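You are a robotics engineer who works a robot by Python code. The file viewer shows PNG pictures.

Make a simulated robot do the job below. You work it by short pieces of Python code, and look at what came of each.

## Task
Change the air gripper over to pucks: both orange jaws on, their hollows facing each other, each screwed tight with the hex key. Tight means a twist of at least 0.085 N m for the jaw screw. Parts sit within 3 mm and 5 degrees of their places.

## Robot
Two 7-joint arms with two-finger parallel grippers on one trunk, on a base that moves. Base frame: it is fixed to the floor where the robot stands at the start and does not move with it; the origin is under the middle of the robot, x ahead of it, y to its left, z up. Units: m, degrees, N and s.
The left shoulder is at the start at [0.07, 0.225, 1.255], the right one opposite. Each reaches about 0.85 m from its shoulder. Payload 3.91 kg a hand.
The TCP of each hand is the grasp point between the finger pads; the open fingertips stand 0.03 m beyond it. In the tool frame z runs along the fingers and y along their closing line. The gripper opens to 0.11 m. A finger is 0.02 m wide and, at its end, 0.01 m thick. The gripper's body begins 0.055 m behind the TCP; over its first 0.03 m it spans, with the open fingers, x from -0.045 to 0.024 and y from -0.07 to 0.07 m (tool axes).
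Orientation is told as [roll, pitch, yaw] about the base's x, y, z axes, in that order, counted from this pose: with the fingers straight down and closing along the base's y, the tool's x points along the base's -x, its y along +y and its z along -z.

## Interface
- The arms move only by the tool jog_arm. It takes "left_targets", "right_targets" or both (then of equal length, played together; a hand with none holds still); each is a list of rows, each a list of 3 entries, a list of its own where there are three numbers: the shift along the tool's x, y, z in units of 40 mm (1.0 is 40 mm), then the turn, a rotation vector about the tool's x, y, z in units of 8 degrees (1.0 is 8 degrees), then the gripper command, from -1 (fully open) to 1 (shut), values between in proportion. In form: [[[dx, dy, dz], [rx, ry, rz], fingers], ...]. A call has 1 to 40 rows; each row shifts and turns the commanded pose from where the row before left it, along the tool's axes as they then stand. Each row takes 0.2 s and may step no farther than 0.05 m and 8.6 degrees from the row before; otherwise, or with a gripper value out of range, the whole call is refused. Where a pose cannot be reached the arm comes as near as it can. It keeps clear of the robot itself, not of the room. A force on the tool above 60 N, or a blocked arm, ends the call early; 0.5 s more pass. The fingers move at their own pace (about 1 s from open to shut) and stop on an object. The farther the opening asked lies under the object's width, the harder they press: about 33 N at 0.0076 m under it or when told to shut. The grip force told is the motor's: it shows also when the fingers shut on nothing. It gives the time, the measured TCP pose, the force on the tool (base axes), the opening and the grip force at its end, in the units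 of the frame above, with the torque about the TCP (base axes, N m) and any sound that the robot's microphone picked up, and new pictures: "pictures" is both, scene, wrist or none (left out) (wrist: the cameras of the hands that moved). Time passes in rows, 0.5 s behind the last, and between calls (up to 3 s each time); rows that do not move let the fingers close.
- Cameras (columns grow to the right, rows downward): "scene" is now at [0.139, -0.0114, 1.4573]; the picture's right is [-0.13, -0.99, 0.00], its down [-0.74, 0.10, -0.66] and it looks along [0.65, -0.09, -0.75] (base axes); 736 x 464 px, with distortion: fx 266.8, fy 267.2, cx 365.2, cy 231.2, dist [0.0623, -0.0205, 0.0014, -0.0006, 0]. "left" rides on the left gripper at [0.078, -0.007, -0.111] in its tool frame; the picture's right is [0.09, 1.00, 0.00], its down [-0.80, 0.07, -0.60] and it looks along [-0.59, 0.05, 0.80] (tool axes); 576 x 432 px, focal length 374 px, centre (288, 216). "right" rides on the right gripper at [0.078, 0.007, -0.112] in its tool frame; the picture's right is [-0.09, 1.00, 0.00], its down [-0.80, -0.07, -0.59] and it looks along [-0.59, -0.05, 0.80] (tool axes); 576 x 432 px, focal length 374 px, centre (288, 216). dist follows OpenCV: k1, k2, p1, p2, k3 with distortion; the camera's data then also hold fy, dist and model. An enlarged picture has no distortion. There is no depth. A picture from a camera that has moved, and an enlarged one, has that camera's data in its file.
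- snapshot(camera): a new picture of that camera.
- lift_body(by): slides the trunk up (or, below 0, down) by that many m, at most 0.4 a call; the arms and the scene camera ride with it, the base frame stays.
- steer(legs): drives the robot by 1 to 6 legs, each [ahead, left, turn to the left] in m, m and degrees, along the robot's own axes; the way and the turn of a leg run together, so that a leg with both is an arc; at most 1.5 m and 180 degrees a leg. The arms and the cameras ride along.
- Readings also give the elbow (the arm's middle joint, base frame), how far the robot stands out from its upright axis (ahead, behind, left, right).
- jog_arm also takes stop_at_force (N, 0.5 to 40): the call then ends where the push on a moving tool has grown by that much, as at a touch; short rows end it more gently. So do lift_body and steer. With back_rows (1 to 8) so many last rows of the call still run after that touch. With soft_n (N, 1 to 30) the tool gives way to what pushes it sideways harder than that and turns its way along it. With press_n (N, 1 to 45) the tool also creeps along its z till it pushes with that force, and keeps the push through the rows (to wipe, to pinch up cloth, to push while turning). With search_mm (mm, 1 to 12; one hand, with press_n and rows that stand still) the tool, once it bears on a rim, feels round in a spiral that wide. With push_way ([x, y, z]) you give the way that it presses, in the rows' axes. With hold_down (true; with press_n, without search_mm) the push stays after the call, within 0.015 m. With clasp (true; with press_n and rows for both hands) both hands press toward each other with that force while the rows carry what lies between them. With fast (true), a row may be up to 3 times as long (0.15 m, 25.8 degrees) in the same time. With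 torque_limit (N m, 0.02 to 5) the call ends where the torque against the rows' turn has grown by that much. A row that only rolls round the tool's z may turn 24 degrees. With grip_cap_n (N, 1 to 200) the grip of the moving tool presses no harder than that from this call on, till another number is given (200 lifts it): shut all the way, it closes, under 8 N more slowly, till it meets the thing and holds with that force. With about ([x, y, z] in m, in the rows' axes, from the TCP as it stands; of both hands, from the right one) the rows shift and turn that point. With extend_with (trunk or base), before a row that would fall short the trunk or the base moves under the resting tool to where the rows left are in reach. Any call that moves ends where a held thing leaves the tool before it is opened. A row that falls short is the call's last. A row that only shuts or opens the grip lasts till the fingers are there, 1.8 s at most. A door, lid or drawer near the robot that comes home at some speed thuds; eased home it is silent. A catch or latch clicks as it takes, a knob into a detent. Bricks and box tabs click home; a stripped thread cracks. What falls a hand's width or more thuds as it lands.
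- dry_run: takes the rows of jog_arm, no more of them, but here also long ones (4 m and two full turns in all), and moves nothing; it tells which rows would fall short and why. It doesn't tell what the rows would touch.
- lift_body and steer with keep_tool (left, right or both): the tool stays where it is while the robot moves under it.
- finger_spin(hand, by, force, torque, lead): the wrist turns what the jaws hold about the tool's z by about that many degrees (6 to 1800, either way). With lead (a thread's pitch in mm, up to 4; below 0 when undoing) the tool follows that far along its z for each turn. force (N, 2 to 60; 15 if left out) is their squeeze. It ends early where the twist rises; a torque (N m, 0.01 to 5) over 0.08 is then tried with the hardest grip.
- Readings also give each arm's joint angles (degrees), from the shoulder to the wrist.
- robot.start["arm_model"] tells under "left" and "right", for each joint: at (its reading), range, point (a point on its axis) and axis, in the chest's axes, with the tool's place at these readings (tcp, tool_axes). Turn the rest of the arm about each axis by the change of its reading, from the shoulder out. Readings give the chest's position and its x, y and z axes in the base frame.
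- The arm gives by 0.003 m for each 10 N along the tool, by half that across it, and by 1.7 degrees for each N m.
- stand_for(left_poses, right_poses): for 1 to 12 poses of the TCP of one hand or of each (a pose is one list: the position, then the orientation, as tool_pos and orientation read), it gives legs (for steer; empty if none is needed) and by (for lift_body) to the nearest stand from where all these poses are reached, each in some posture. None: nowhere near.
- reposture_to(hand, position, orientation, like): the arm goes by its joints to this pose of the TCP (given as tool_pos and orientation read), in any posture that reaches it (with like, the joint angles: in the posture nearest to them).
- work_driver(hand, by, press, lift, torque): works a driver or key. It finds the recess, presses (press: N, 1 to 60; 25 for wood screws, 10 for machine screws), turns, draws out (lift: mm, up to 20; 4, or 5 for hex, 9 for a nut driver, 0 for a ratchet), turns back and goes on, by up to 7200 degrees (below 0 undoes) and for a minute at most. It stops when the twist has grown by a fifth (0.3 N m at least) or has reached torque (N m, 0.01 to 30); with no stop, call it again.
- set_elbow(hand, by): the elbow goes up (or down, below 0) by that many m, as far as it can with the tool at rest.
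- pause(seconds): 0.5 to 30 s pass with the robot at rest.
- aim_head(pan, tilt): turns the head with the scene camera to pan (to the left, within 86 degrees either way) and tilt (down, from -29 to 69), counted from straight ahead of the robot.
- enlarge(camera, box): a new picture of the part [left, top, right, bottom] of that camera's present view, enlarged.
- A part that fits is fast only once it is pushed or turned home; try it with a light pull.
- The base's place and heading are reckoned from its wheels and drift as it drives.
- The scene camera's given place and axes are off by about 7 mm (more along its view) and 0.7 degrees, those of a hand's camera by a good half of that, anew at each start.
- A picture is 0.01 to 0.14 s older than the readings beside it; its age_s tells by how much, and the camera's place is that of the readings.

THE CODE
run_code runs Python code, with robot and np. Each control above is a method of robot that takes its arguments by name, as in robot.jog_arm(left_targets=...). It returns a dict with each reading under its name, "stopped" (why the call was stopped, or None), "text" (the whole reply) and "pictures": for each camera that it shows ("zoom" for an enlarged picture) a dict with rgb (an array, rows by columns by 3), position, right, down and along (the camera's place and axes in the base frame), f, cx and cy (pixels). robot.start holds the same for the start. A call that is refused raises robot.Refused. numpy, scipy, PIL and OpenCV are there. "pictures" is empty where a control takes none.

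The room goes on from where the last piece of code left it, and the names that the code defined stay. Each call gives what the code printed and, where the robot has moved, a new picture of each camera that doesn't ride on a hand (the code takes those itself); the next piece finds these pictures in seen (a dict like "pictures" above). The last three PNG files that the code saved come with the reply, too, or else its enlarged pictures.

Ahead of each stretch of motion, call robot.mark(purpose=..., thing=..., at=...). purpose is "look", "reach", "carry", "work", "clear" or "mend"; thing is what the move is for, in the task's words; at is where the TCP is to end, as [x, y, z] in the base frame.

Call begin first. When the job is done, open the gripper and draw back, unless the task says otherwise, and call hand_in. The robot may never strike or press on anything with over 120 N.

Request:
begin()

```text
The code runs in /workdir/runs/start0.
t: 0.0
left_tool_pos: [0.4807, 0.168, 1.1598]
left_orientation: [0.0, 0.1, 0.1]
left_ft_force: [-0.4, 0.7, 0.3]
left_moment: [0.02, -0.01, 0.03]
left_opening: 0.11
left_gripper_force: 0.0
left_joint angles: [133.4, 33.2, -116.9, 99.6, -83.8, 34.5, 149.7]
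left_elbow: [0.2666, 0.3751, 1.4272]
right_tool_pos: [0.4589, -0.2346, 1.1002]
right_orientation: [0.0, 0.0, 0.0]
right_ft_force: [0.3, -0.2, -0.7]
right_moment: [-0.01, 0.02, -0.01]
right_opening: 0.1101
right_gripper_force: 0.1
right_joint angles: [-34.7, 141.2, 38.7, 111.8, -64.9, 33.1, 151.5]
right_elbow: [0.2206, -0.406, 1.445]
trunk travel left (down, up): [-0.75, 0.19]
robot x, y, heading: [-0.0039, 0.0019, 0.1]
stands out: [0.532, 0.265, 0.451, 0.483]
chest position: [0.0059, -0.0005, 1.2545]
chest axes: [[1.0, 0.0, -0.004], [0.0, 1.0, 0.0003], [0.004, -0.0003, 1.0]]
head pan, tilt: [-7.5, 48.5]
at 0 s; pictures: scene
```

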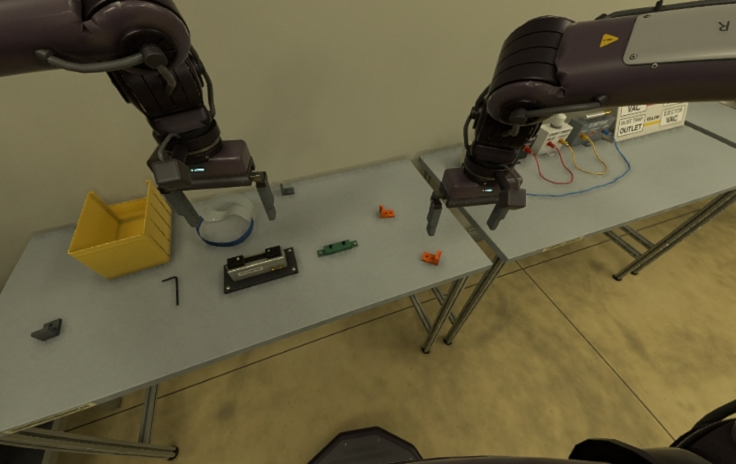

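```python
import numpy as np, cv2
from PIL import Image
print(robot.start.keys())
print(robot.start['text'])
sc=robot.start['pictures']['scene']
print({k:v for k,v in sc.items() if k!='rgb'})
def sv(p,name):
    Image.fromarray(p['rgb']).save(name)
r=robot.enlarge(camera='scene',box=[205,225,315,305]); sv(r['pictures']['zoom'],'z1.png'); Z1=r['pictures']['zoom']
print({k:v for k,v in Z1.items() if k!='rgb'})
r=robot.enlarge(camera='scene',box=[305,185,465,285]); sv(r['pictures']['zoom'],'z2.png'); Z2=r['pictures']['zoom']
r=robot.enlarge(camera='scene',box=[140,170,320,320]); sv(r['pictures']['zoom'],'z3.png'); Z3=r['pictures']['zoom']
```

```text
dict_keys(['stopped', 'text', 't', 'left_tool_pos', 'left_orientation', 'left_ft_force', 'left_moment', 'left_opening', 'left_gripper_force', 'left_joint angles', 'left_elbow', 'right_tool_pos', 'right_orientation', 'right_ft_force', 'right_moment', 'right_opening', 'right_gripper_force', 'right_joint angles', 'right_elbow', 'trunk travel left (down, up)', 'robot x, y, heading', 'stands out', 'chest position', 'chest axes', 'head pan, tilt', 'pictures', 'arm_model'])
t: 0.0
left_tool_pos: [0.4807, 0.168, 1.1598]
left_orientation: [0.0, 0.1, 0.1]
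left_ft_force: [-0.4, 0.7, 0.3]
left_moment: [0.02, -0.01, 0.03]
left_opening: 0.11
left_gripper_force: 0.0
left_joint angles: [133.4, 33.2, -116.9, 99.6, -83.8, 34.5, 149.7]
left_elbow: [0.2666, 0.3751, 1.4272]
right_tool_pos: [0.4589, -0.2346, 1.1002]
right_orientation: [0.0, 0.0, 0.0]
right_ft_force: [0.3, -0.2, -0.7]
right_moment: [-0.01, 0.02, -0.01]
right_opening: 0.1101
right_gripper_force: 0.1
right_joint angles: [-34.7, 141.2, 38.7, 111.8, -64.9, 33.1, 151.5]
right_elbow: [0.2206, -0.406, 1.445]
trunk travel left (down, up): [-0.75, 0.19]
robot x, y, heading: [-0.0039, 0.0019, 0.1]
stands out: [0.532, 0.265, 0.451, 0.483]
chest position: [0.0059, -0.0005, 1.2545]
chest axes: [[1.0, 0.0, -0.004], [0.0, 1.0, 0.0003], [0.004, -0.0003, 1.0]]
head pan, tilt: [-7.5, 48.5]
{'position': array([ 0.139 , -0.0114,  1.4573]), 'right': array([-1.309e-01, -9.914e-01,  2.000e-04]), 'down': array([-0.7447,  0.0982, -0.6601]), 'along': array([ 0.6544, -0.0866, -0.7512]), 'f': 266.8, 'cx': 365.2, 'cy': 231.2, 'fy': 267.2, 'dist': array([ 0.0623, -0.0205,  0.0014, -0.0006,  0.    ]), 'model': 'radial', 'age_s': 0.027}
{'position': array([ 0.139 , -0.0114,  1.4573]), 'right': array([-1.309e-01, -9.914e-01,  2.000e-04]), 'down': array([-0.7447,  0.0982, -0.6601]), 'along': array([ 0.6544, -0.0866, -0.7512]), 'f': 1551.1, 'cx': 969.2, 'cy': 35.9, 'age_s': 0.027}
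at 0 s; pictures: z1.png, z2.png, z3.png
```

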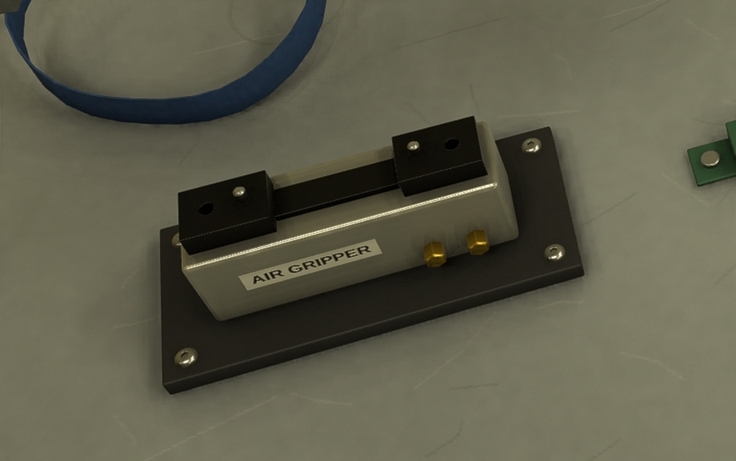

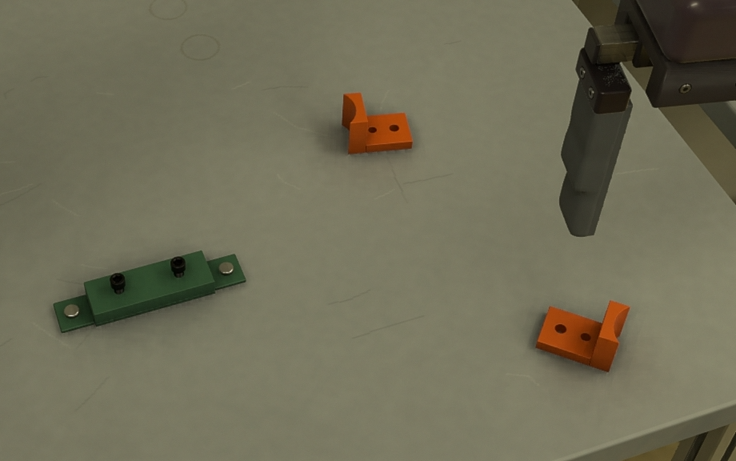

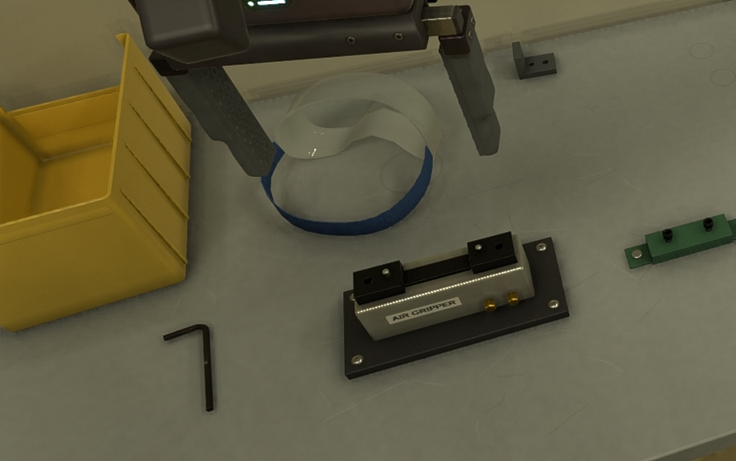

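```python
r=robot.enlarge(camera='scene',box=[365,195,410,225]); sv(r['pictures']['zoom'],'z1.png'); ZJ1=r['pictures']['zoom']
r=robot.enlarge(camera='scene',box=[410,242,455,272]); sv(r['pictures']['zoom'],'z2.png'); ZJ2=r['pictures']['zoom']
r=robot.enlarge(camera='scene',box=[312,232,364,264]); sv(r['pictures']['zoom'],'z3.png'); ZS=r['pictures']['zoom']
print(robot.start['arm_model'])
```

```text
{'left': {'at': [133.43, 33.23, -116.87, 99.56, -83.76, 34.48, 149.66], 'range': [[-66.0, 170.0], [-23.0, 147.0], [-147.0, 147.0], [2.0, 144.0], [-84.0, 84.0], [-115.0, 115.0], [-172.0, 172.0]], 'point': [[0.065, 0.1554, 0.0004], [0.065, 0.2254, 0.0004], [0.1194, 0.2747, 0.0524], [0.2598, 0.3749, 0.1738], [0.4324, 0.1476, 0.1609], [0.4695, 0.169, 0.0993], [0.4699, 0.169, 0.0443]], 'axis': [[0.0, -1.0, 0.0003], [-0.6904, 0.0002, 0.7235], [-0.6052, -0.5481, -0.5773], [0.4366, 0.3779, -0.8164], [-0.7073, -0.4166, -0.5711], [-0.5052, 0.863, -0.0039], [-0.0071, 0.0003, 1.0]], 'slides': [False, False, False, False, False, False, False], 'tcp': [0.4709, 0.1689, -0.0907], 'tool_axes': [[-1.0, -0.0001, -0.0071], [-0.0001, 1.0, -0.0003], [0.0071, -0.0003, -1.0]]}, 'right': {'at': [-34.74, 141.24, 38.66, 111.83, -64.92, 33.12, 151.5], 'range': [[-66.0, 170.0], [-23.0, 147.0], [-147.0, 147.0], [2.0, 144.0], [-84.0, 84.0], [-115.0, 115.0], [-172.0, 172.0]], 'point': [[0.065, -0.1546, 0.0005], [0.065, -0.2246, 0.0005], [0.1047, -0.281, 0.0584], [0.2148, -0.4027, 0.1909], [0.4115, -0.2155, 0.102], [0.4479, -0.2351, 0.0395], [0.4483, -0.2351, -0.0155]], 'axis': [[0.0, -1.0, 0.0003], [-0.824, 0.0002, 0.5666], [0.4418, -0.6259, 0.6427], [-0.2377, 0.6092, 0.7566], [0.7318, -0.3999, 0.5519], [0.4777, 0.8785, 0.0031], [0.0072, -0.0004, -1.0]], 'slides': [False, False, False, False, False, False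, False], 'tcp': [0.4493, -0.2352, -0.1505], 'tool_axes': [[-1.0, 0.0006, -0.0072], [0.0006, 1.0, -0.0004], [0.0072, -0.0004, -1.0]]}}
at 0 s; pictures: z1.png, z2.png, z3.png
```

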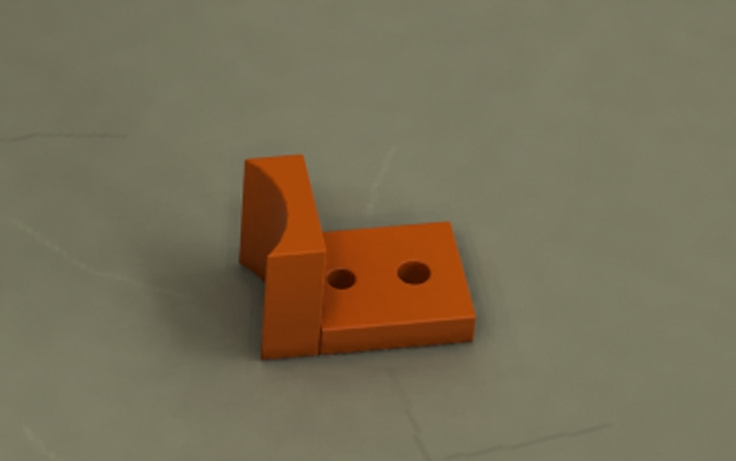

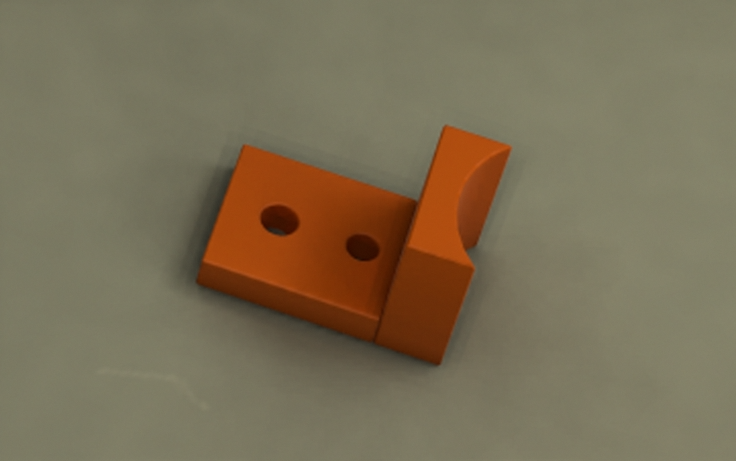

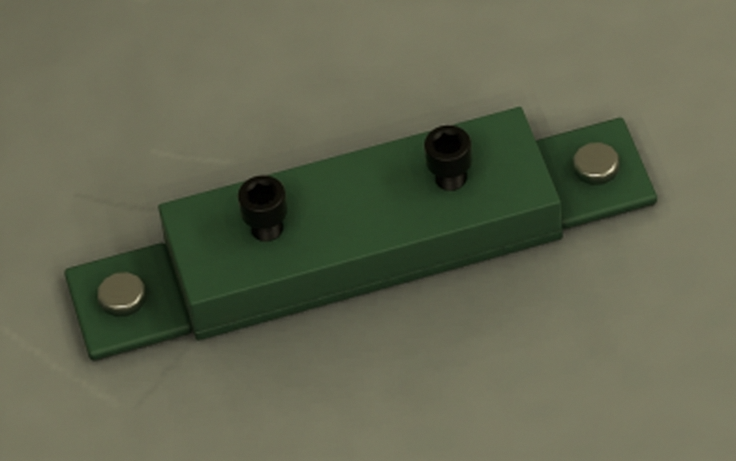

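```python
r=robot.snapshot(camera='left'); L0=r['pictures']['left']; sv(L0,'l0.png')
r=robot.snapshot(camera='right'); R0=r['pictures']['right']; sv(R0,'r0.png')
print({k:v for k,v in L0.items() if k!='rgb'})
print({k:v for k,v in R0.items() if k!='rgb'})
print(r['text'])
```

```text
{'position': array([0.4007, 0.1607, 1.2719]), 'right': array([-8.680e-02,  9.962e-01,  7.000e-04]), 'down': array([0.801 , 0.0693, 0.5947]), 'along': array([ 0.5924,  0.0522, -0.804 ]), 'f': 374.5, 'cx': 288.0, 'cy': 216.0, 'age_s': 0.045}
{'position': array([ 0.3783, -0.2298,  1.2118]), 'right': array([ 0.0893,  0.996 , -0.0011]), 'down': array([ 0.8022, -0.0713,  0.5928]), 'along': array([ 0.5904, -0.0539, -0.8054]), 'f': 374.5, 'cx': 288.0, 'cy': 216.0, 'age_s': 0.032}
taken
at 0 s; pictures: l0.png, r0.png
```

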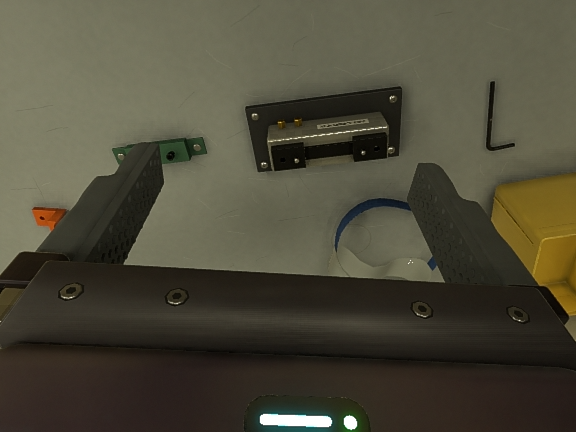

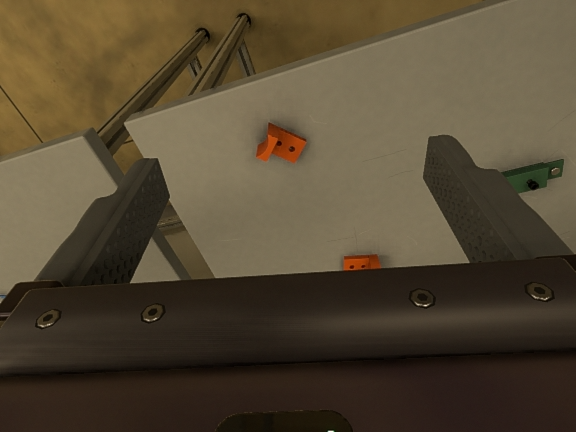

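```python
def zoom(cam,box,name=None):
    r=robot.enlarge(camera=cam,box=box); p=r['pictures']['zoom']
    if name: sv(p,name)
    return p
LG=zoom('left',[235,70,415,190],'z1.png')
LK=zoom('left',[440,70,560,160],'z2.png')
RJ=zoom('right',[240,110,320,170],'z3.png')
for p in (LG,LK,RJ): print(p['rgb'].shape,p['f'],p['cx'],p['cy'])
```

```text
(432, 576, 3) 1198.3 169.6 491.2
(432, 576, 3) 1797.4 -729.6 700.8
(432, 576, 3) 2696.1 345.6 763.2
at 0 s; pictures: z1.png, z2.png, z3.png
```

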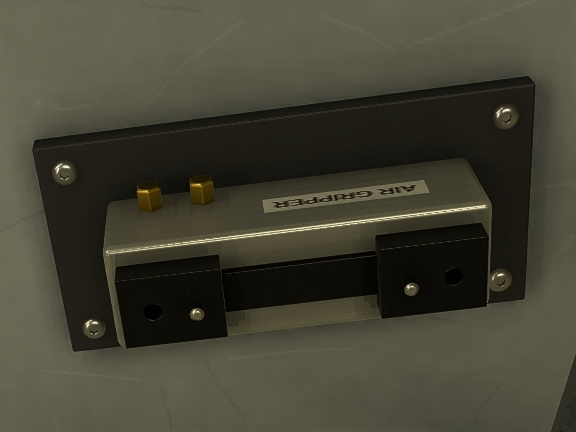

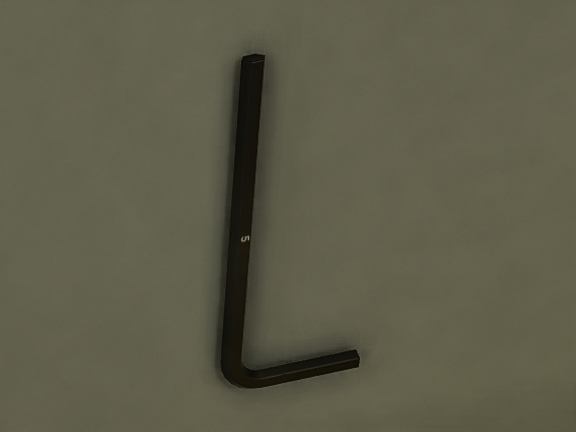

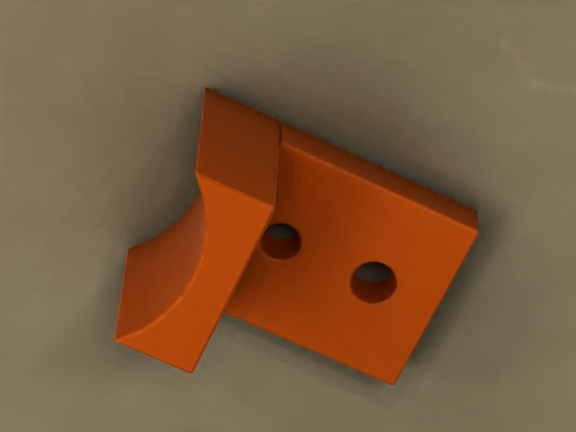

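```python
def ray(p,u,v):
    if 'dist' in p and p.get('dist') is not None and np.any(p['dist']):
        K=np.array([[p['f'],0,p['cx']],[0,p.get('fy',p['f']),p['cy']],[0,0,1]])
        x,y=cv2.undistortPoints(np.array([[[u,v]]],float),K,np.array(p['dist'],float))[0,0]
    else:
        x=(u-p['cx'])/p['f']; y=(v-p['cy'])/p.get('fy',p['f'])
    d=np.array(p['along'])+x*np.array(p['right'])+y*np.array(p['down'])
    return np.array(p['position'],float),d/np.linalg.norm(d)
def tri(*obs):
    A=np.zeros((3,3));b=np.zeros(3);rs=[]
    for p,u,v in obs:
        o,d=ray(p,u,v); M=np.eye(3)-np.outer(d,d); A+=M; b+=M@o; rs.append((o,M))
    X=np.linalg.solve(A,b)
    return X,[round(float(np.linalg.norm(M@(X-o)))*1000,1) for o,M in rs]
def onz(p,u,v,z):
    o,d=ray(p,u,v); return o+d*(z-o[2])/d[2]
def proj(p,X):
    X=np.array(X)-np.array(p['position']); z=X@np.array(p['along'])
    return np.array([p['cx']+p['f']*(X@np.array(p['right']))/z,p['cy']+p.get('fy',p['f'])*(X@np.array(p['down']))/z])
np.set_printoptions(precision=4,suppress=True)
for n,a,b in [('pinL',(239,191),(411,289)),('pinR',(413,146),(197,314)),('holeL',(205,208),(454,276)),('holeR',(451,144),(153,312)),
  ('sFL',(186,357),(505,116)),('sFR',(554,252),(64,172)),('sBR',(531,145),(94,328)),('plateFL',(164,384),(534,85)),('plateFR',(583,266),(34,150))]:
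    print(n,*tri((Z1,*a),(LG,*b)))
for n,a,b in [('keytip',(210,409),(253,58)),('keyshort',(165,337),(358,358))]:
    print(n,*tri((Z3,*a),(LK,*b)))
for n,a,b in [('big',(280,220),(373,282)),('small',(362,247),(280,241)),('c1',(244,146),(395,384)),('c2',(203,262),(479,232)),('top1',(446,126),(192,373)),('top2',(511,146),(116,341)),('top3',(473,266),(196,174)),('top4',(409,246),(273,207)),('bot',(440,364),(206,88))]:
    print(n,*tri((ZJ2,*a),(RJ,*b)))
```

```text
pinL [0.5918 0.2647 0.8799] [0.7, 0.7]
pinR [0.6095 0.1891 0.8779] [0.3, 0.3]
holeL [0.5871 0.2801 0.8761] [0.7, 0.7]
holeR [0.6127 0.1731 0.8726] [0.2, 0.2]
sFL [0.5465 0.3019 0.818 ] [0.7, 0.7]
sFR [0.5838 0.135  0.8166] [0.2, 0.2]
sBR [0.6534 0.1501 0.8148] [0.3, 0.3]
plateFL [0.5346 0.3103 0.816 ] [0.8, 0.8]
plateFR [0.5789 0.1223 0.8089] [0.3, 0.3]
keytip [0.5174 0.4176 0.8137] [0.9, 0.9]
keyshort [0.5914 0.4753 0.82  ] [1.4, 1.4]
big [ 0.5604 -0.2427  0.8403] [0.5, 0.5]
small [ 0.5527 -0.256   0.84  ] [0.5, 0.5]
c1 [ 0.5778 -0.2407  0.8406] [0.6, 0.6]
c2 [ 0.5539 -0.2263  0.8394] [0.7, 0.7]
top1 [ 0.5604 -0.2692  0.8646] [0.7, 0.7]
top2 [ 0.5544 -0.2794  0.8646] [0.6, 0.6]
top3 [ 0.5307 -0.265   0.8632] [0.6, 0.6]
top4 [ 0.5362 -0.2549  0.8636] [0.7, 0.7]
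bot [ 0.5304 -0.265   0.8332] [0.8, 0.8]
at 0 s; pictures: none, as the robot has not moved
```

```python
zt=0.822
for n,uv in [('edge0',(5,431)),('edge1',(250,347)),('corner',(493,264)),('backR',(410,158)),('backL',(33,233)),('jaw1',(388,214)),('jaw2',(430,259)),('scrL',(331,249)),('scrR',(344,246)),('keytip',(177,305)),('keybend',(176,277)),('keyshort',(162,281)),('bin1',(170,262)),('bin2',(107,279)),('ring',(226,246)),('grey1',(46,332)),('grey2',(288,191))]:
    print(n,onz(sc,*uv,zt))
for n,uv in [('leg',(427,351)),('leg2',(447,343)),('leg3',(172,455)),('basefront',(375,428))]:
    print(n,onz(sc,*uv,0.0 if 'leg' in n else 0.25))
RP=[[0.555,-0.25,0.85,0,0,60],[0.70,-0.13,0.85,0,0,90],[0.59,0.265,0.91,0,0,103],[0.61,0.19,0.91,0,0,103],[0.587,0.28,1.0,0,0,103],[0.587,0.28,1.0,0,0,13],[0.63,0.0,0.87,0,0,13]]
LP=[[0.54,0.42,0.85,0,0,13]]
try:
    r=robot.stand_for(left_poses=LP,right_poses=RP); print(r['text'])
except Exception as e: print(e)
```

```text
edge0 [0.2904 0.6467 0.822 ]
edge1 [0.3818 0.219  0.822 ]
corner [ 0.5233 -0.427   0.822 ]
backR [ 1.0684 -0.3218  0.822 ]
backL [0.818  0.9068 0.822 ]
jaw1 [ 0.7586 -0.1706  0.822 ]
jaw2 [ 0.562  -0.2566  0.822 ]
scrL [0.6357 0.026  0.822 ]
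scrR [ 0.6419 -0.0134  0.822 ]
keytip [0.512  0.4122 0.822 ]
keybend [0.5972 0.4414 0.822 ]
keyshort [0.5894 0.4729 0.822 ]
bin1 [0.6508 0.4735 0.822 ]
bin2 [0.6161 0.6146 0.822 ]
ring [0.6889 0.3338 0.822 ]
grey1 [0.4847 0.6821 0.822 ]
grey2 [0.9213 0.1675 0.822 ]
leg [ 0.5526 -0.3883  0.    ]
leg2 [ 0.5783 -0.5038  0.    ]
leg3 [0.3103 0.7601 0.    ]
basefront [ 0.2544 -0.0628  0.25  ]
legs: [[0.15, 0.225, 0.0]]
by: 0.0
at 0 s; pictures: scene
```

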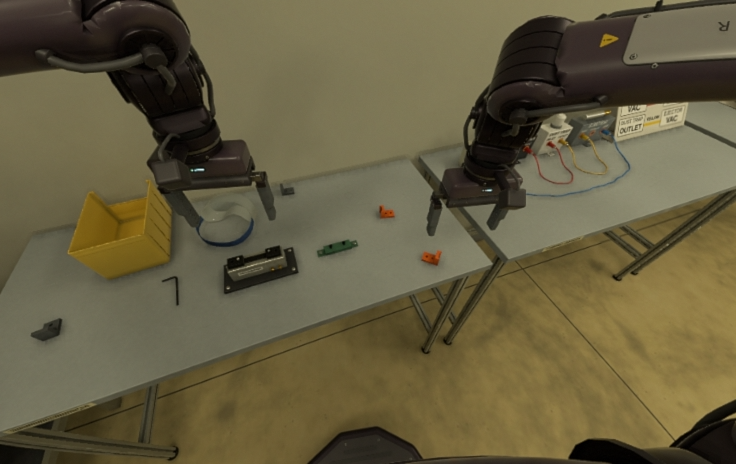

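```python
from scipy.spatial.transform import Rotation as Rot
from scipy.optimize import least_squares
AM=robot.start['arm_model']
R0m=np.diag([-1.,1.,-1.])
def Rori(o): return Rot.from_euler('xyz',o,degrees=True).as_matrix()@R0m
def oriR(R): return Rot.from_matrix(R@R0m.T).as_euler('xyz',degrees=True)
def fk(h,q):
    m=AM[h]; R=np.eye(3); t=np.zeros(3); el=None
    for i in range(7):
        a=np.array(m['axis'][i]);a=a/np.linalg.norm(a); p=np.array(m['point'][i])
        Ri=Rot.from_rotvec(a*np.radians(q[i]-m['at'][i])).as_matrix()
        if i==3: el=R@p+t
        t=R@(p-Ri@p)+t; R=R@Ri
    return R@np.array(m['tcp'])+t, R@np.array(m['tool_axes']).T, el
def ik(h,p,R,q0,w=0.002):
    rg=np.array(AM[h]['range']); mid=rg.mean(1); half=(rg[:,1]-rg[:,0])/2
    def f(q):
        pp,RR,_=fk(h,q)
        return np.r_[(pp-p)*10,Rot.from_matrix(RR@R.T).as_rotvec()*2,w*((q-mid)/half)**3*3,w*(q-q0)/100]
    s=least_squares(f,np.clip(q0,rg[:,0]+.1,rg[:,1]-.1),bounds=(rg[:,0],rg[:,1]),x_scale=50)
    pp,RR,el=fk(h,s.x)
    return s.x,np.linalg.norm(pp-p),np.degrees(np.linalg.norm(Rot.from_matrix(RR@R.T).as_rotvec())),el
def Rz(a): return Rot.from_euler('z',a,degrees=True).as_matrix()
def test(stand,dz,h,poses,q0):
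    c=np.array([stand[0]+0.01,stand[1],1.2545+dz]); Rc=Rz(stand[2])
    q=np.array(q0,float)
    for P in poses:
        R=Rori(P[3:]) if len(P)==6 else P[1]; p=np.array(P[:3]) if len(P)==6 else np.array(P[0])
        q,e,ea,el=ik(h,Rc.T@(p-c),Rc.T@R,q)
        print(h,np.round(p,3),np.round(oriR(R)),np.round(q),round(e*1000,1),round(ea,1),np.round(Rc@el+c,2))
n=np.array([0.977,0.211]);t=np.array([-0.211,0.977])
st=list(0.14*n+0.08*t)+[12]
print(st)
RP=[[0.56,-0.255,0.85,0,0,60],[0.59,0.265,0.91,0,0,103],[0.755,-0.17,0.85,0,0,90],[0.61,0.19,0.91,0,0,103],[0.63,0.0,0.87,0,0,103],[0.587,0.28,0.92,0,0,103],[0.587,0.28,0.98,0,0,103],[0.587,0.28,0.98,0,0,13]]
for dz in (0,-0.08):
    test(st,dz,'right',RP,AM['right']['at'])
    test(st,dz,'left',[[0.53,0.42,0.85,0,0,18]],AM['left']['at'])
```

```text
[np.float64(0.1199), np.float64(0.10769999999999999), 12]
right [ 0.56  -0.255  0.85 ] [ 0.  0. 60.] [-44. 112.   1. 107. -43.   3.  69.] 0.0 0.0 [ 0.39 -0.35  1.32]
right [0.59  0.265 0.91 ] [  0.   0. 103.] [-66. 147.  51. 115. -34.   5.  79.] 120.4 25.5 [ 0.51 -0.2   1.35]
right [ 0.755 -0.17   0.85 ] [ 0.  0. 90.] [-66. 147.   9.  80. -21.  26.  64.] 25.5 4.8 [ 0.51 -0.21  1.34]
right [0.61 0.19 0.91] [  0.   0. 103.] [-66. 147.  49. 112. -39.   6.  76.] 79.2 18.8 [ 0.51 -0.2   1.35]
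right [0.63 0.   0.87] [  0.   0. 103.] [-66. 147.  32. 104. -40.   9.  65.] 14.8 3.6 [ 0.51 -0.2   1.35]
right [0.587 0.28  0.92 ] [  0.   0. 103.] [-66. 147.  53. 115. -34.   5.  80.] 124.9 26.6 [ 0.51 -0.19  1.35]
right [0.587 0.28  0.98 ] [  0.   0. 103.] [-66. 147.  61. 114. -42.   8.  82.] 101.7 25.9 [ 0.51 -0.19  1.35]
right [0.587 0.28  0.98 ] [ 0.  0. 13.] [-66. 147.  61. 114. -42.   8. 172.] 101.7 25.9 [ 0.51 -0.19  1.35]
left [0.53 0.42 0.85] [ 0.  0. 18.] [  84.   45. -109.   96.  -67.   -6.  146.] 0.0 0.0 [0.32 0.58 1.23]
right [ 0.56  -0.255  0.85 ] [ 0.  0. 60.] [-18. 114. -13. 114. -52.   9.  70.] 0.0 0.0 [ 0.35 -0.36  1.28]
right [0.59  0.265 0.91 ] [  0.   0. 103.] [-66. 147.  62. 113. -45.   9.  82.] 90.1 24.3 [ 0.51 -0.19  1.27]
right [ 0.755 -0.17   0.85 ] [ 0.  0. 90.] [-66. 142.  26.  73. -47.  31.  49.] 0.0 0.0 [ 0.5  -0.22  1.26]
right [0.61 0.19 0.91] [  0.   0. 103.] [-66. 147.  61. 110. -53.  11.  77.] 53.2 16.2 [ 0.51 -0.19  1.27]
right [0.63 0.   0.87] [  0.   0. 103.] [-61. 145.  42. 105. -55.  15.  64.] 0.0 0.0 [ 0.5  -0.21  1.28]
right [0.587 0.28  0.92 ] [  0.   0. 103.] [-66. 147.  64. 114. -45.  10.  83.] 95.6 25.7 [ 0.51 -0.19  1.27]
right [0.587 0.28  0.98 ] [  0.   0. 103.] [-66. 147.  73. 112. -53.  13.  83.] 82.4 25.2 [ 0.51 -0.19  1.28]
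right [0.587 0.28  0.98 ] [ 0.  0. 13.] [-66. 147.  72. 112. -53.  14. 172.] 82.6 25.2 [ 0.51 -0.19  1.28]
left [0.53 0.42 0.85] [ 0.  0. 18.] [ 101.   46. -117.  104.  -70.    3.  153.] 0.0 0.0 [0.32 0.59 1.21]
at 0 s; pictures: none, as the robot has not moved
```

```python
def rod(a,th):
    K=np.array([[0,-a[2],a[1]],[a[2],0,-a[0]],[-a[1],a[0],0]]); return np.eye(3)+np.sin(th)*K+(1-np.cos(th))*K@K
AX={h:np.array(AM[h]['axis'])/np.linalg.norm(AM[h]['axis'],axis=1)[:,None] for h in AM}
PT={h:np.array(AM[h]['point']) for h in AM}
def fk(h,q):
    m=AM[h]; R=np.eye(3); t=np.zeros(3); el=None
    for i in range(7):
        p=PT[h][i]; Ri=rod(AX[h][i],np.radians(q[i]-m['at'][i]))
        if i==3: el=R@p+t
        t=R@(p-Ri@p)+t; R=R@Ri
    return R@np.array(m['tcp'])+t, R@np.array(m['tool_axes']).T, el
rng=np.random.default_rng(0)
def allik(h,p,R,stand,dz,N=14):
    c=np.array([stand[0]+0.01,stand[1],1.2545+dz]); Rc=Rz(stand[2]); rg=np.array(AM[h]['range']); out=[]
    for i in range(N):
        q0=rg[:,0]+(rg[:,1]-rg[:,0])*rng.uniform(0.1,0.9,7)
        q,e,ea,el=ik(h,Rc.T@(np.array(p)-c),Rc.T@R,q0)
        if e<1e-3 and ea<0.3 and not any(np.abs(q-o[0]).max()<25 for o in out): out.append((q,Rc@el+c))
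    return out
for P in [RP[0],RP[1],RP[2],RP[6]]:
    print(P)
    for q,el in allik('right',P[:3],Rori(P[3:]),st,0): print('  ',np.round(q),np.round(el,2))
print('start')
for q,el in allik('right',[0.4589,-0.2346,1.1],Rori([0,0,0]),[0,0,0],0): print('  ',np.round(q),np.round(el,2))
```

```text
[0.56, -0.255, 0.85, 0, 0, 60]
   [  -5.    2.   33.  109.   13. -107.  -93.] [ 0.24 -0.12  0.96]
   [-44. 112.   1. 107. -43.   3.  70.] [ 0.39 -0.35  1.32]
   [103.  -1. 132. 107.  46.   2. 120.] [ 0.53 -0.05  1.31]
   [ 54.  86. -80. 104. -65.  -8.  58.] [ 0.33 -0.38  1.24]
[0.59, 0.265, 0.91, 0, 0, 103]
   [  26.  -12.  -38.   80.   22. -110.  -72.] [0.37 0.01 1.  ]
   [  97.   -5. -118.   72.  -65.   15.   77.] [0.52 0.01 1.28]
[0.755, -0.17, 0.85, 0, 0, 90]
   [ 78.  46. -98.  55. -71.   3.  23.] [ 0.5  -0.25  1.21]
   [  28.    9.   24.   69.  -25. -100.  -78.] [ 0.41 -0.12  1.  ]
   [ 91.  -3. 126.  61.  58.  17. 129.] [ 0.53 -0.04  1.25]
[0.587, 0.28, 0.98, 0, 0, 103]
   [ 108.   -7. -119.   75.  -64.   26.   82.] [0.51 0.02 1.34]
start
   [-36. 141.  39. 112. -66.  33. 151.] [ 0.23 -0.4   1.44]
   [ 135.   45. -128.  110.  -76.   28.  148.] [ 0.24 -0.42  1.41]
at 0 s; pictures: none, as the robot has not moved
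```

```python
def Raxes(x,z):
    x=np.array(x,float);z=np.array(z,float);z/=np.linalg.norm(z);x-=z*(x@z);x/=np.linalg.norm(x)
    return np.c_[x,np.cross(z,x),z]
for lat,dz in ((0.12,0),(0.12,-0.08),(0.17,-0.08)):
    st=list(0.15*n+lat*t)+[12]; print('----',np.round(st,3),dz)
    test(st,dz,'right',RP,[80,50,-100,100,-65,0,60])
    hz=np.array([np.cos(np.radians(-50)),np.sin(np.radians(-50)),0])
    test(st,dz,'left',[[0.53,0.42,0.85,0,0,18],([0.53,0.33,1.04],Raxes([0,0,-1],hz))],AM['left']['at'])
```

```text
---- [ 0.121  0.149 12.   ] 0
right [ 0.56  -0.255  0.85 ] [ 0.  0. 60.] [ 47.  90. -75. 100. -63.  -5.  52.] 0.0 0.0 [ 0.32 -0.35  1.24]
right [0.59  0.265 0.91 ] [  0.   0. 103.] [  97.    3. -116.   81.  -66.   11.   77.] 0.0 0.0 [0.53 0.01 1.29]
right [ 0.755 -0.17   0.85 ] [ 0.  0. 90.] [  83.   48. -111.   55.  -66.   11.   23.] 0.0 0.0 [ 0.49 -0.22  1.22]
right [0.61 0.19 0.91] [  0.   0. 103.] [  99.   16. -118.   90.  -64.    9.   73.] 0.0 0.0 [ 0.54 -0.06  1.29]
right [0.63 0.   0.87] [  0.   0. 103.] [  91.   49. -115.   98.  -66.   -3.   48.] 0.0 0.0 [ 0.49 -0.22  1.25]
right [0.587 0.28  0.92 ] [  0.   0. 103.] [  99.    0. -117.   80.  -65.   14.   79.] 0.0 0.0 [0.53 0.02 1.3 ]
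right [0.587 0.28  0.98 ] [  0.   0. 103.] [ 110.    1. -118.   84.  -64.   23.   83.] 0.0 0.0 [0.52 0.02 1.35]
right [0.587 0.28  0.98 ] [ 0.  0. 13.] [ 104.    3. -112.   82.  -71.   17.  169.] 0.0 0.0 [0.53 0.01 1.32]
left [0.53 0.42 0.85] [ 0.  0. 18.] [  84.   40. -109.   98.  -68.   -7.  153.] 0.0 0.0 [0.34 0.61 1.22]
code9:8: UserWarning: Gimbal lock detected. Setting third angle to zero since it is not possible to uniquely determine all angles.
  test(st,dz,'left',[[0.53,0.42,0.85,0,0,18],([0.53,0.33,1.04],Raxes([0,0,-1],hz))],AM['left']['at'])
left [0.53 0.33 1.04] [-50. -90.   0.] [ 35.  76. -76. 124.  16.  20.  57.] 0.0 0.0 [0.15 0.67 1.18]
---- [ 0.121  0.149 12.   ] -0.08
right [ 0.56  -0.255  0.85 ] [ 0.  0. 60.] [ -7. 110. -23. 110. -55.  10.  62.] 0.0 0.0 [ 0.33 -0.33  1.27]
right [0.59  0.265 0.91 ] [  0.   0. 103.] [ 110.    4. -117.   87.  -66.   22.   82.] 0.0 0.0 [ 0.52 -0.    1.27]
right [ 0.755 -0.17   0.85 ] [ 0.  0. 90.] [  99.   51. -121.   64.  -71.   15.   26.] 0.0 0.0 [ 0.49 -0.23  1.2 ]
right [0.61 0.19 0.91] [  0.   0. 103.] [ 113.   16. -120.   96.  -64.   20.   77.] 0.0 0.0 [ 0.52 -0.07  1.28]
right [0.63 0.   0.87] [  0.   0. 103.] [ 108.   49. -122.  105.  -70.    7.   53.] 0.0 0.0 [ 0.48 -0.23  1.23]
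right [0.587 0.28  0.92 ] [  0.   0. 103.] [ 113.    1. -118.   85.  -64.   25.   83.] 0.0 0.0 [0.51 0.01 1.28]
right [0.587 0.28  0.98 ] [  0.   0. 103.] [ 122.    1. -119.   87.  -63.   34.   85.] 0.0 0.0 [0.49 0.01 1.33]
right [0.587 0.28  0.98 ] [ 0.  0. 13.] [ 117.    2. -113.   85.  -71.   29.  171.] 0.0 0.0 [0.5  0.   1.31]
left [0.53 0.42 0.85] [ 0.  0. 18.] [ 101.   41. -116.  106.  -70.    3.  159.] 0.0 0.0 [0.34 0.61 1.21]
left [0.53 0.33 1.04] [-50. -90.   0.] [ 50.  83. -79. 132.  12.  15.  67.] 0.0 0.0 [0.13 0.68 1.14]
---- [ 0.111  0.198 12.   ] -0.08
right [ 0.56  -0.255  0.85 ] [ 0.  0. 60.] [ -6. 110. -26. 102. -55.  14.  54.] 0.0 0.0 [ 0.32 -0.28  1.27]
right [0.59  0.265 0.91 ] [  0.   0. 103.] [ 111.   13. -118.   93.  -66.   20.   79.] 0.0 0.0 [0.51 0.   1.27]
right [ 0.755 -0.17   0.85 ] [ 0.  0. 90.] [  97.   51. -121.   54.  -72.   18.   17.] 0.0 0.0 [ 0.48 -0.18  1.19]
right [0.61 0.19 0.91] [  0.   0. 103.] [ 113.   25. -122.   99.  -66.   18.   72.] 0.0 0.0 [ 0.51 -0.06  1.28]
right [0.63 0.   0.87] [  0.   0. 103.] [ 108.   56. -122.  103.  -72.    6.   44.] 0.0 0.0 [ 0.45 -0.21  1.22]
right [0.587 0.28  0.92 ] [  0.   0. 103.] [ 114.    9. -120.   92.  -64.   23.   81.] 0.0 0.0 [0.51 0.02 1.29]
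right [0.587 0.28  0.98 ] [  0.   0. 103.] [ 123.    9. -121.   94.  -63.   32.   82.] 0.0 0.0 [0.49 0.02 1.33]
right [0.587 0.28  0.98 ] [ 0.  0. 13.] [ 119.   11. -115.   92.  -70.   28.  169.] 0.0 0.0 [0.5  0.01 1.31]
left [0.53 0.42 0.85] [ 0.  0. 18.] [ 100.   33. -115.  104.  -69.    4.  166.] 0.0 0.0 [0.36 0.63 1.21]
left [0.53 0.33 1.04] [-50. -90.   0.] [ 49.  74. -77. 133.  10.   6.  64.] 0.0 0.0 [0.16 0.72 1.11]
at 0 s; pictures: none, as the robot has not moved
```

```python
LS=zoom('left',[105,120,215,180]); RS=zoom('right',[480,145,576,205]); RJ1=zoom('right',[325,235,405,295])
robot.mark(purpose='reach',thing='orange jaws and air gripper',at=[0.62,0.015,1.10])
r=robot.steer(legs=[[0.128,0.143,12]])
print(r['text']); S=r; sc1=r['pictures']['scene']
```

```text
t: 2.1
left_tool_pos: [0.5504, 0.419, 1.158]
left_orientation: [0.0, 0.2, 11.8]
left_ft_force: [0.6, 0.1, 0.2]
left_moment: [0.02, 0.0, -0.01]
left_opening: 0.11
left_gripper_force: 0.1
left_joint angles: [133.3, 33.2, -116.9, 99.4, -83.8, 34.5, 149.5]
left_elbow: [0.2947, 0.5752, 1.4265]
right_tool_pos: [0.6109, 0.0196, 1.099]
right_orientation: [-0.2, 0.2, 11.7]
right_ft_force: [0.0, 0.0, 0.3]
right_moment: [0.01, -0.01, -0.02]
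right_opening: 0.1101
right_gripper_force: 0.0
right_joint angles: [-34.8, 141.3, 38.7, 111.7, -64.9, 33.2, 151.5]
right_elbow: [0.4118, -0.1895, 1.4452]
trunk travel left (down, up): [-0.75, 0.19]
robot x, y, heading: [0.1128, 0.1556, 11.7]
stands out: [0.534, 0.265, 0.452, 0.481]
chest position: [0.1204, 0.1575, 1.2549]
chest axes: [[0.9789, 0.2042, -0.0053], [-0.2042, 0.9789, -0.001], [0.005, 0.002, 1.0]]
head pan, tilt: [-7.5, 48.5]
at 2 s; pictures: scene, 015_zoom.png, 016_zoom.png, 017_zoom.png
```

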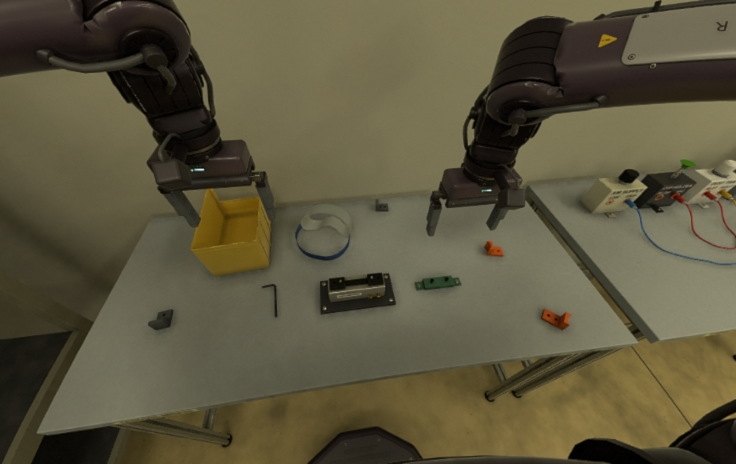

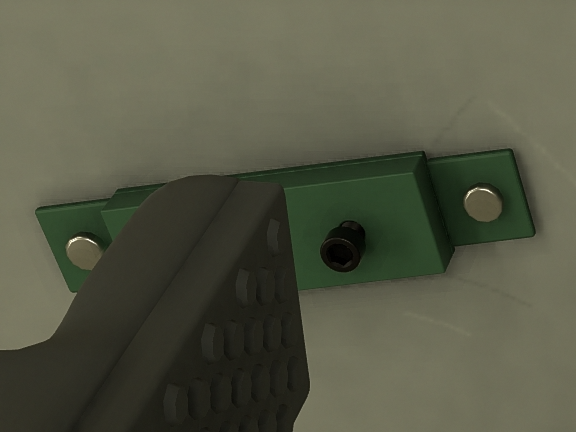

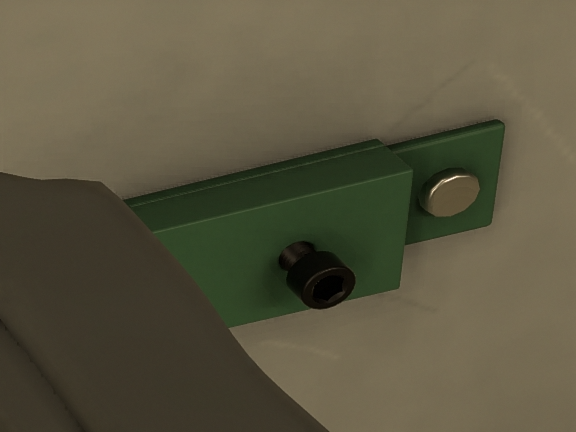

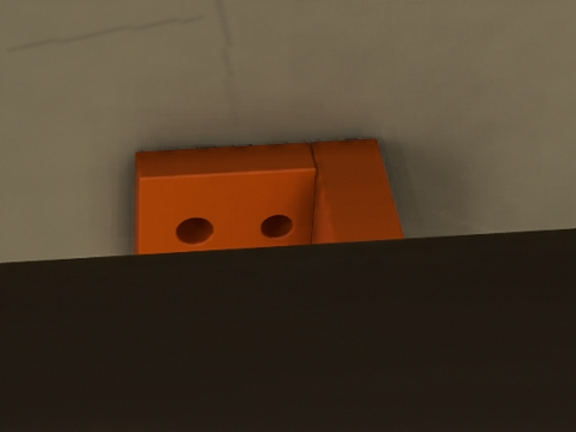

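```python
L1=robot.snapshot(camera='left')['pictures']['left']; R1=robot.snapshot(camera='right')['pictures']['right']
Image.fromarray(np.hstack([L1['rgb'],R1['rgb']])).save('lr.png')
SG=zoom('scene',[310,260,405,320],'z1.png'); SS=zoom('scene',[408,265,470,303]); SJ1=zoom('scene',[472,234,517,264]); SJ2=zoom('scene',[532,303,580,335]); SK=zoom('scene',[240,278,305,322])
def mont(ps,name,cols=2):
    ims=[p['rgb'] if isinstance(p,dict) else p for p in ps]
    h=max(i.shape[0] for i in ims); w=max(i.shape[1] for i in ims); rows=(len(ims)+cols-1)//cols
    M=np.zeros((rows*h,cols*w,3),np.uint8)
    for k,i in enumerate(ims): M[k//cols*h:k//cols*h+i.shape[0],k%cols*w:k%cols*w+i.shape[1]]=i
    Image.fromarray(M).save(name); print(name,'tile',w,h)
mont([SS,SJ1,SJ2,SK],'m.png')
```

```text
m.png tile 736 461
at 2 s; pictures: lr.png, z1.png, m.png
```

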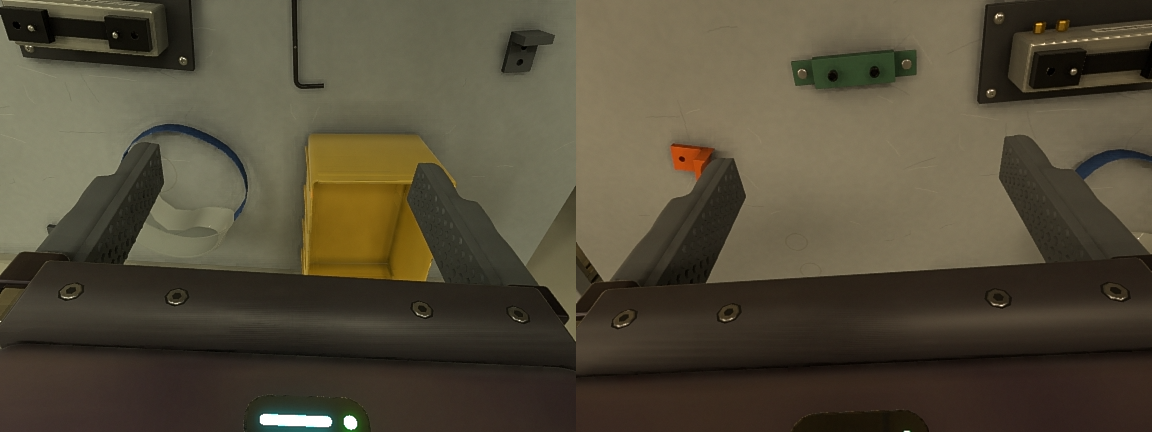

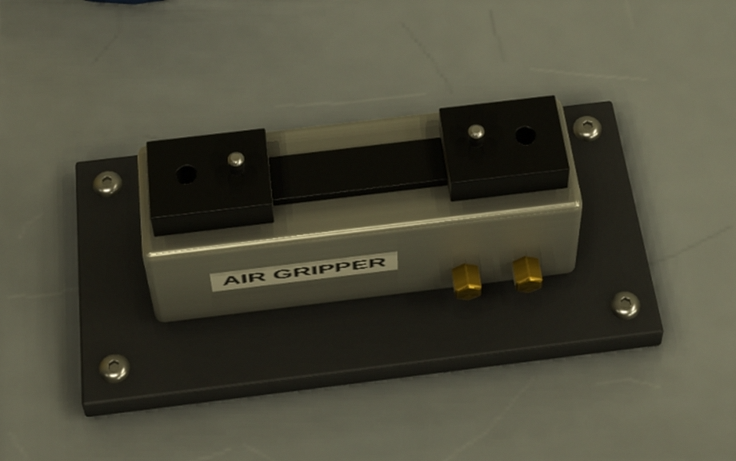

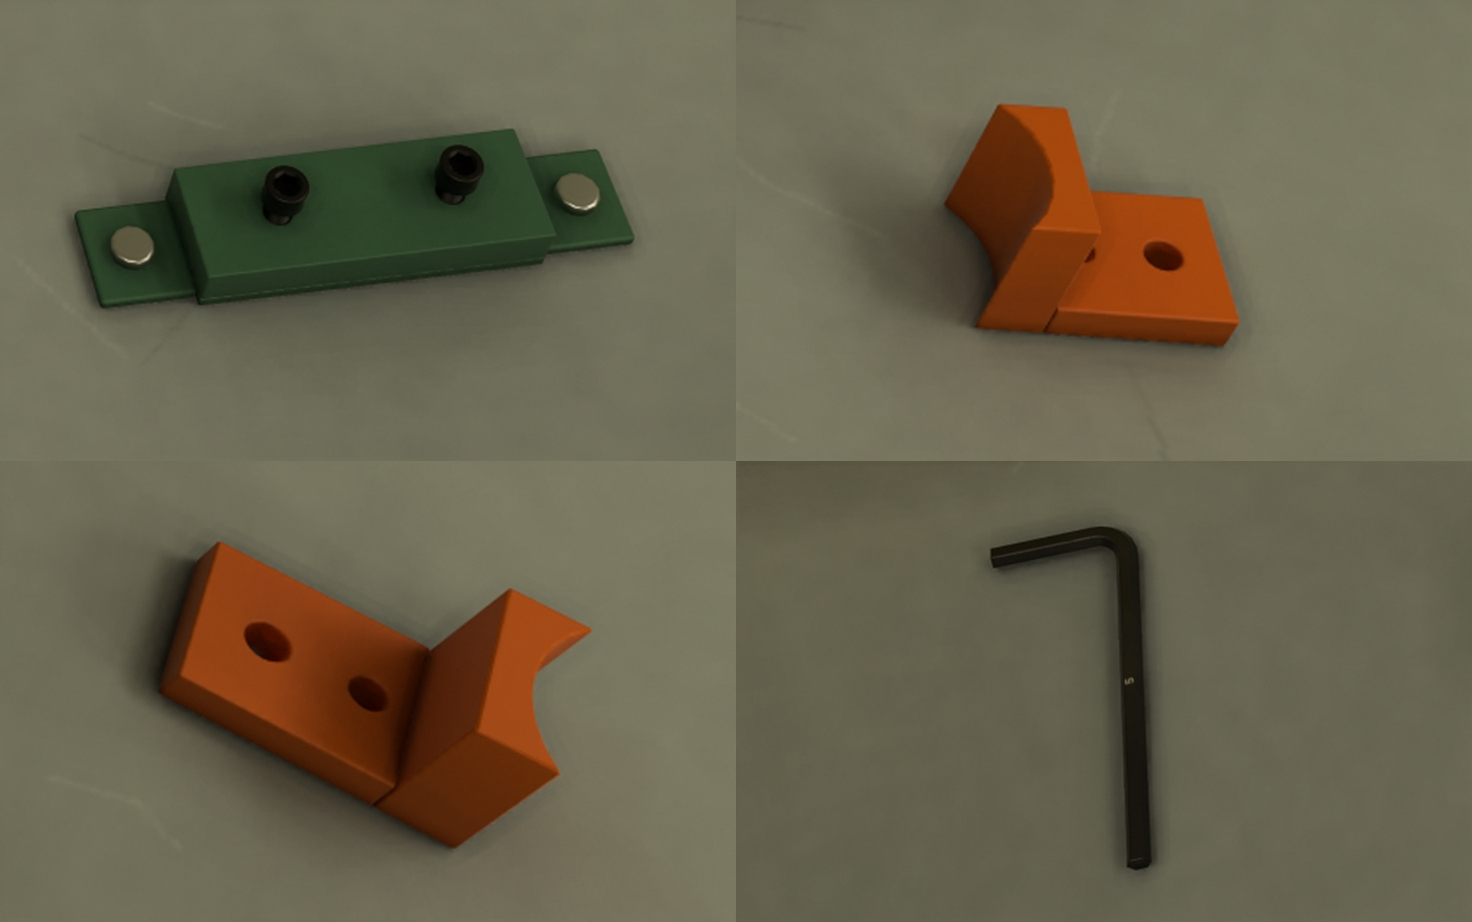

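```python
LG1=zoom('left',[0,0,200,150]); RG1=zoom('right',[395,0,576,136]); RS1=zoom('right',[210,20,350,125]); LK1=zoom('left',[245,0,375,98])
mont([LG1,RG1,RS1,LK1],'m.png')
RFa=zoom('right',[90,135,186,207]); RFb=zoom('right',[405,120,501,192]); LFa=zoom('left',[95,130,191,202]); LFb=zoom('left',[385,150,481,222])
mont([RFa,RFb,LFa,LFb],'m2.png')
SFR=zoom('scene',[415,175,535,250]); SFL=zoom('scene',[160,160,290,240])
mont([SFR,SFL],'m3.png')
```

```text
m.png tile 576 432
m2.png tile 576 432
m3.png tile 736 461
at 2 s; pictures: m.png, m2.png, m3.png
```

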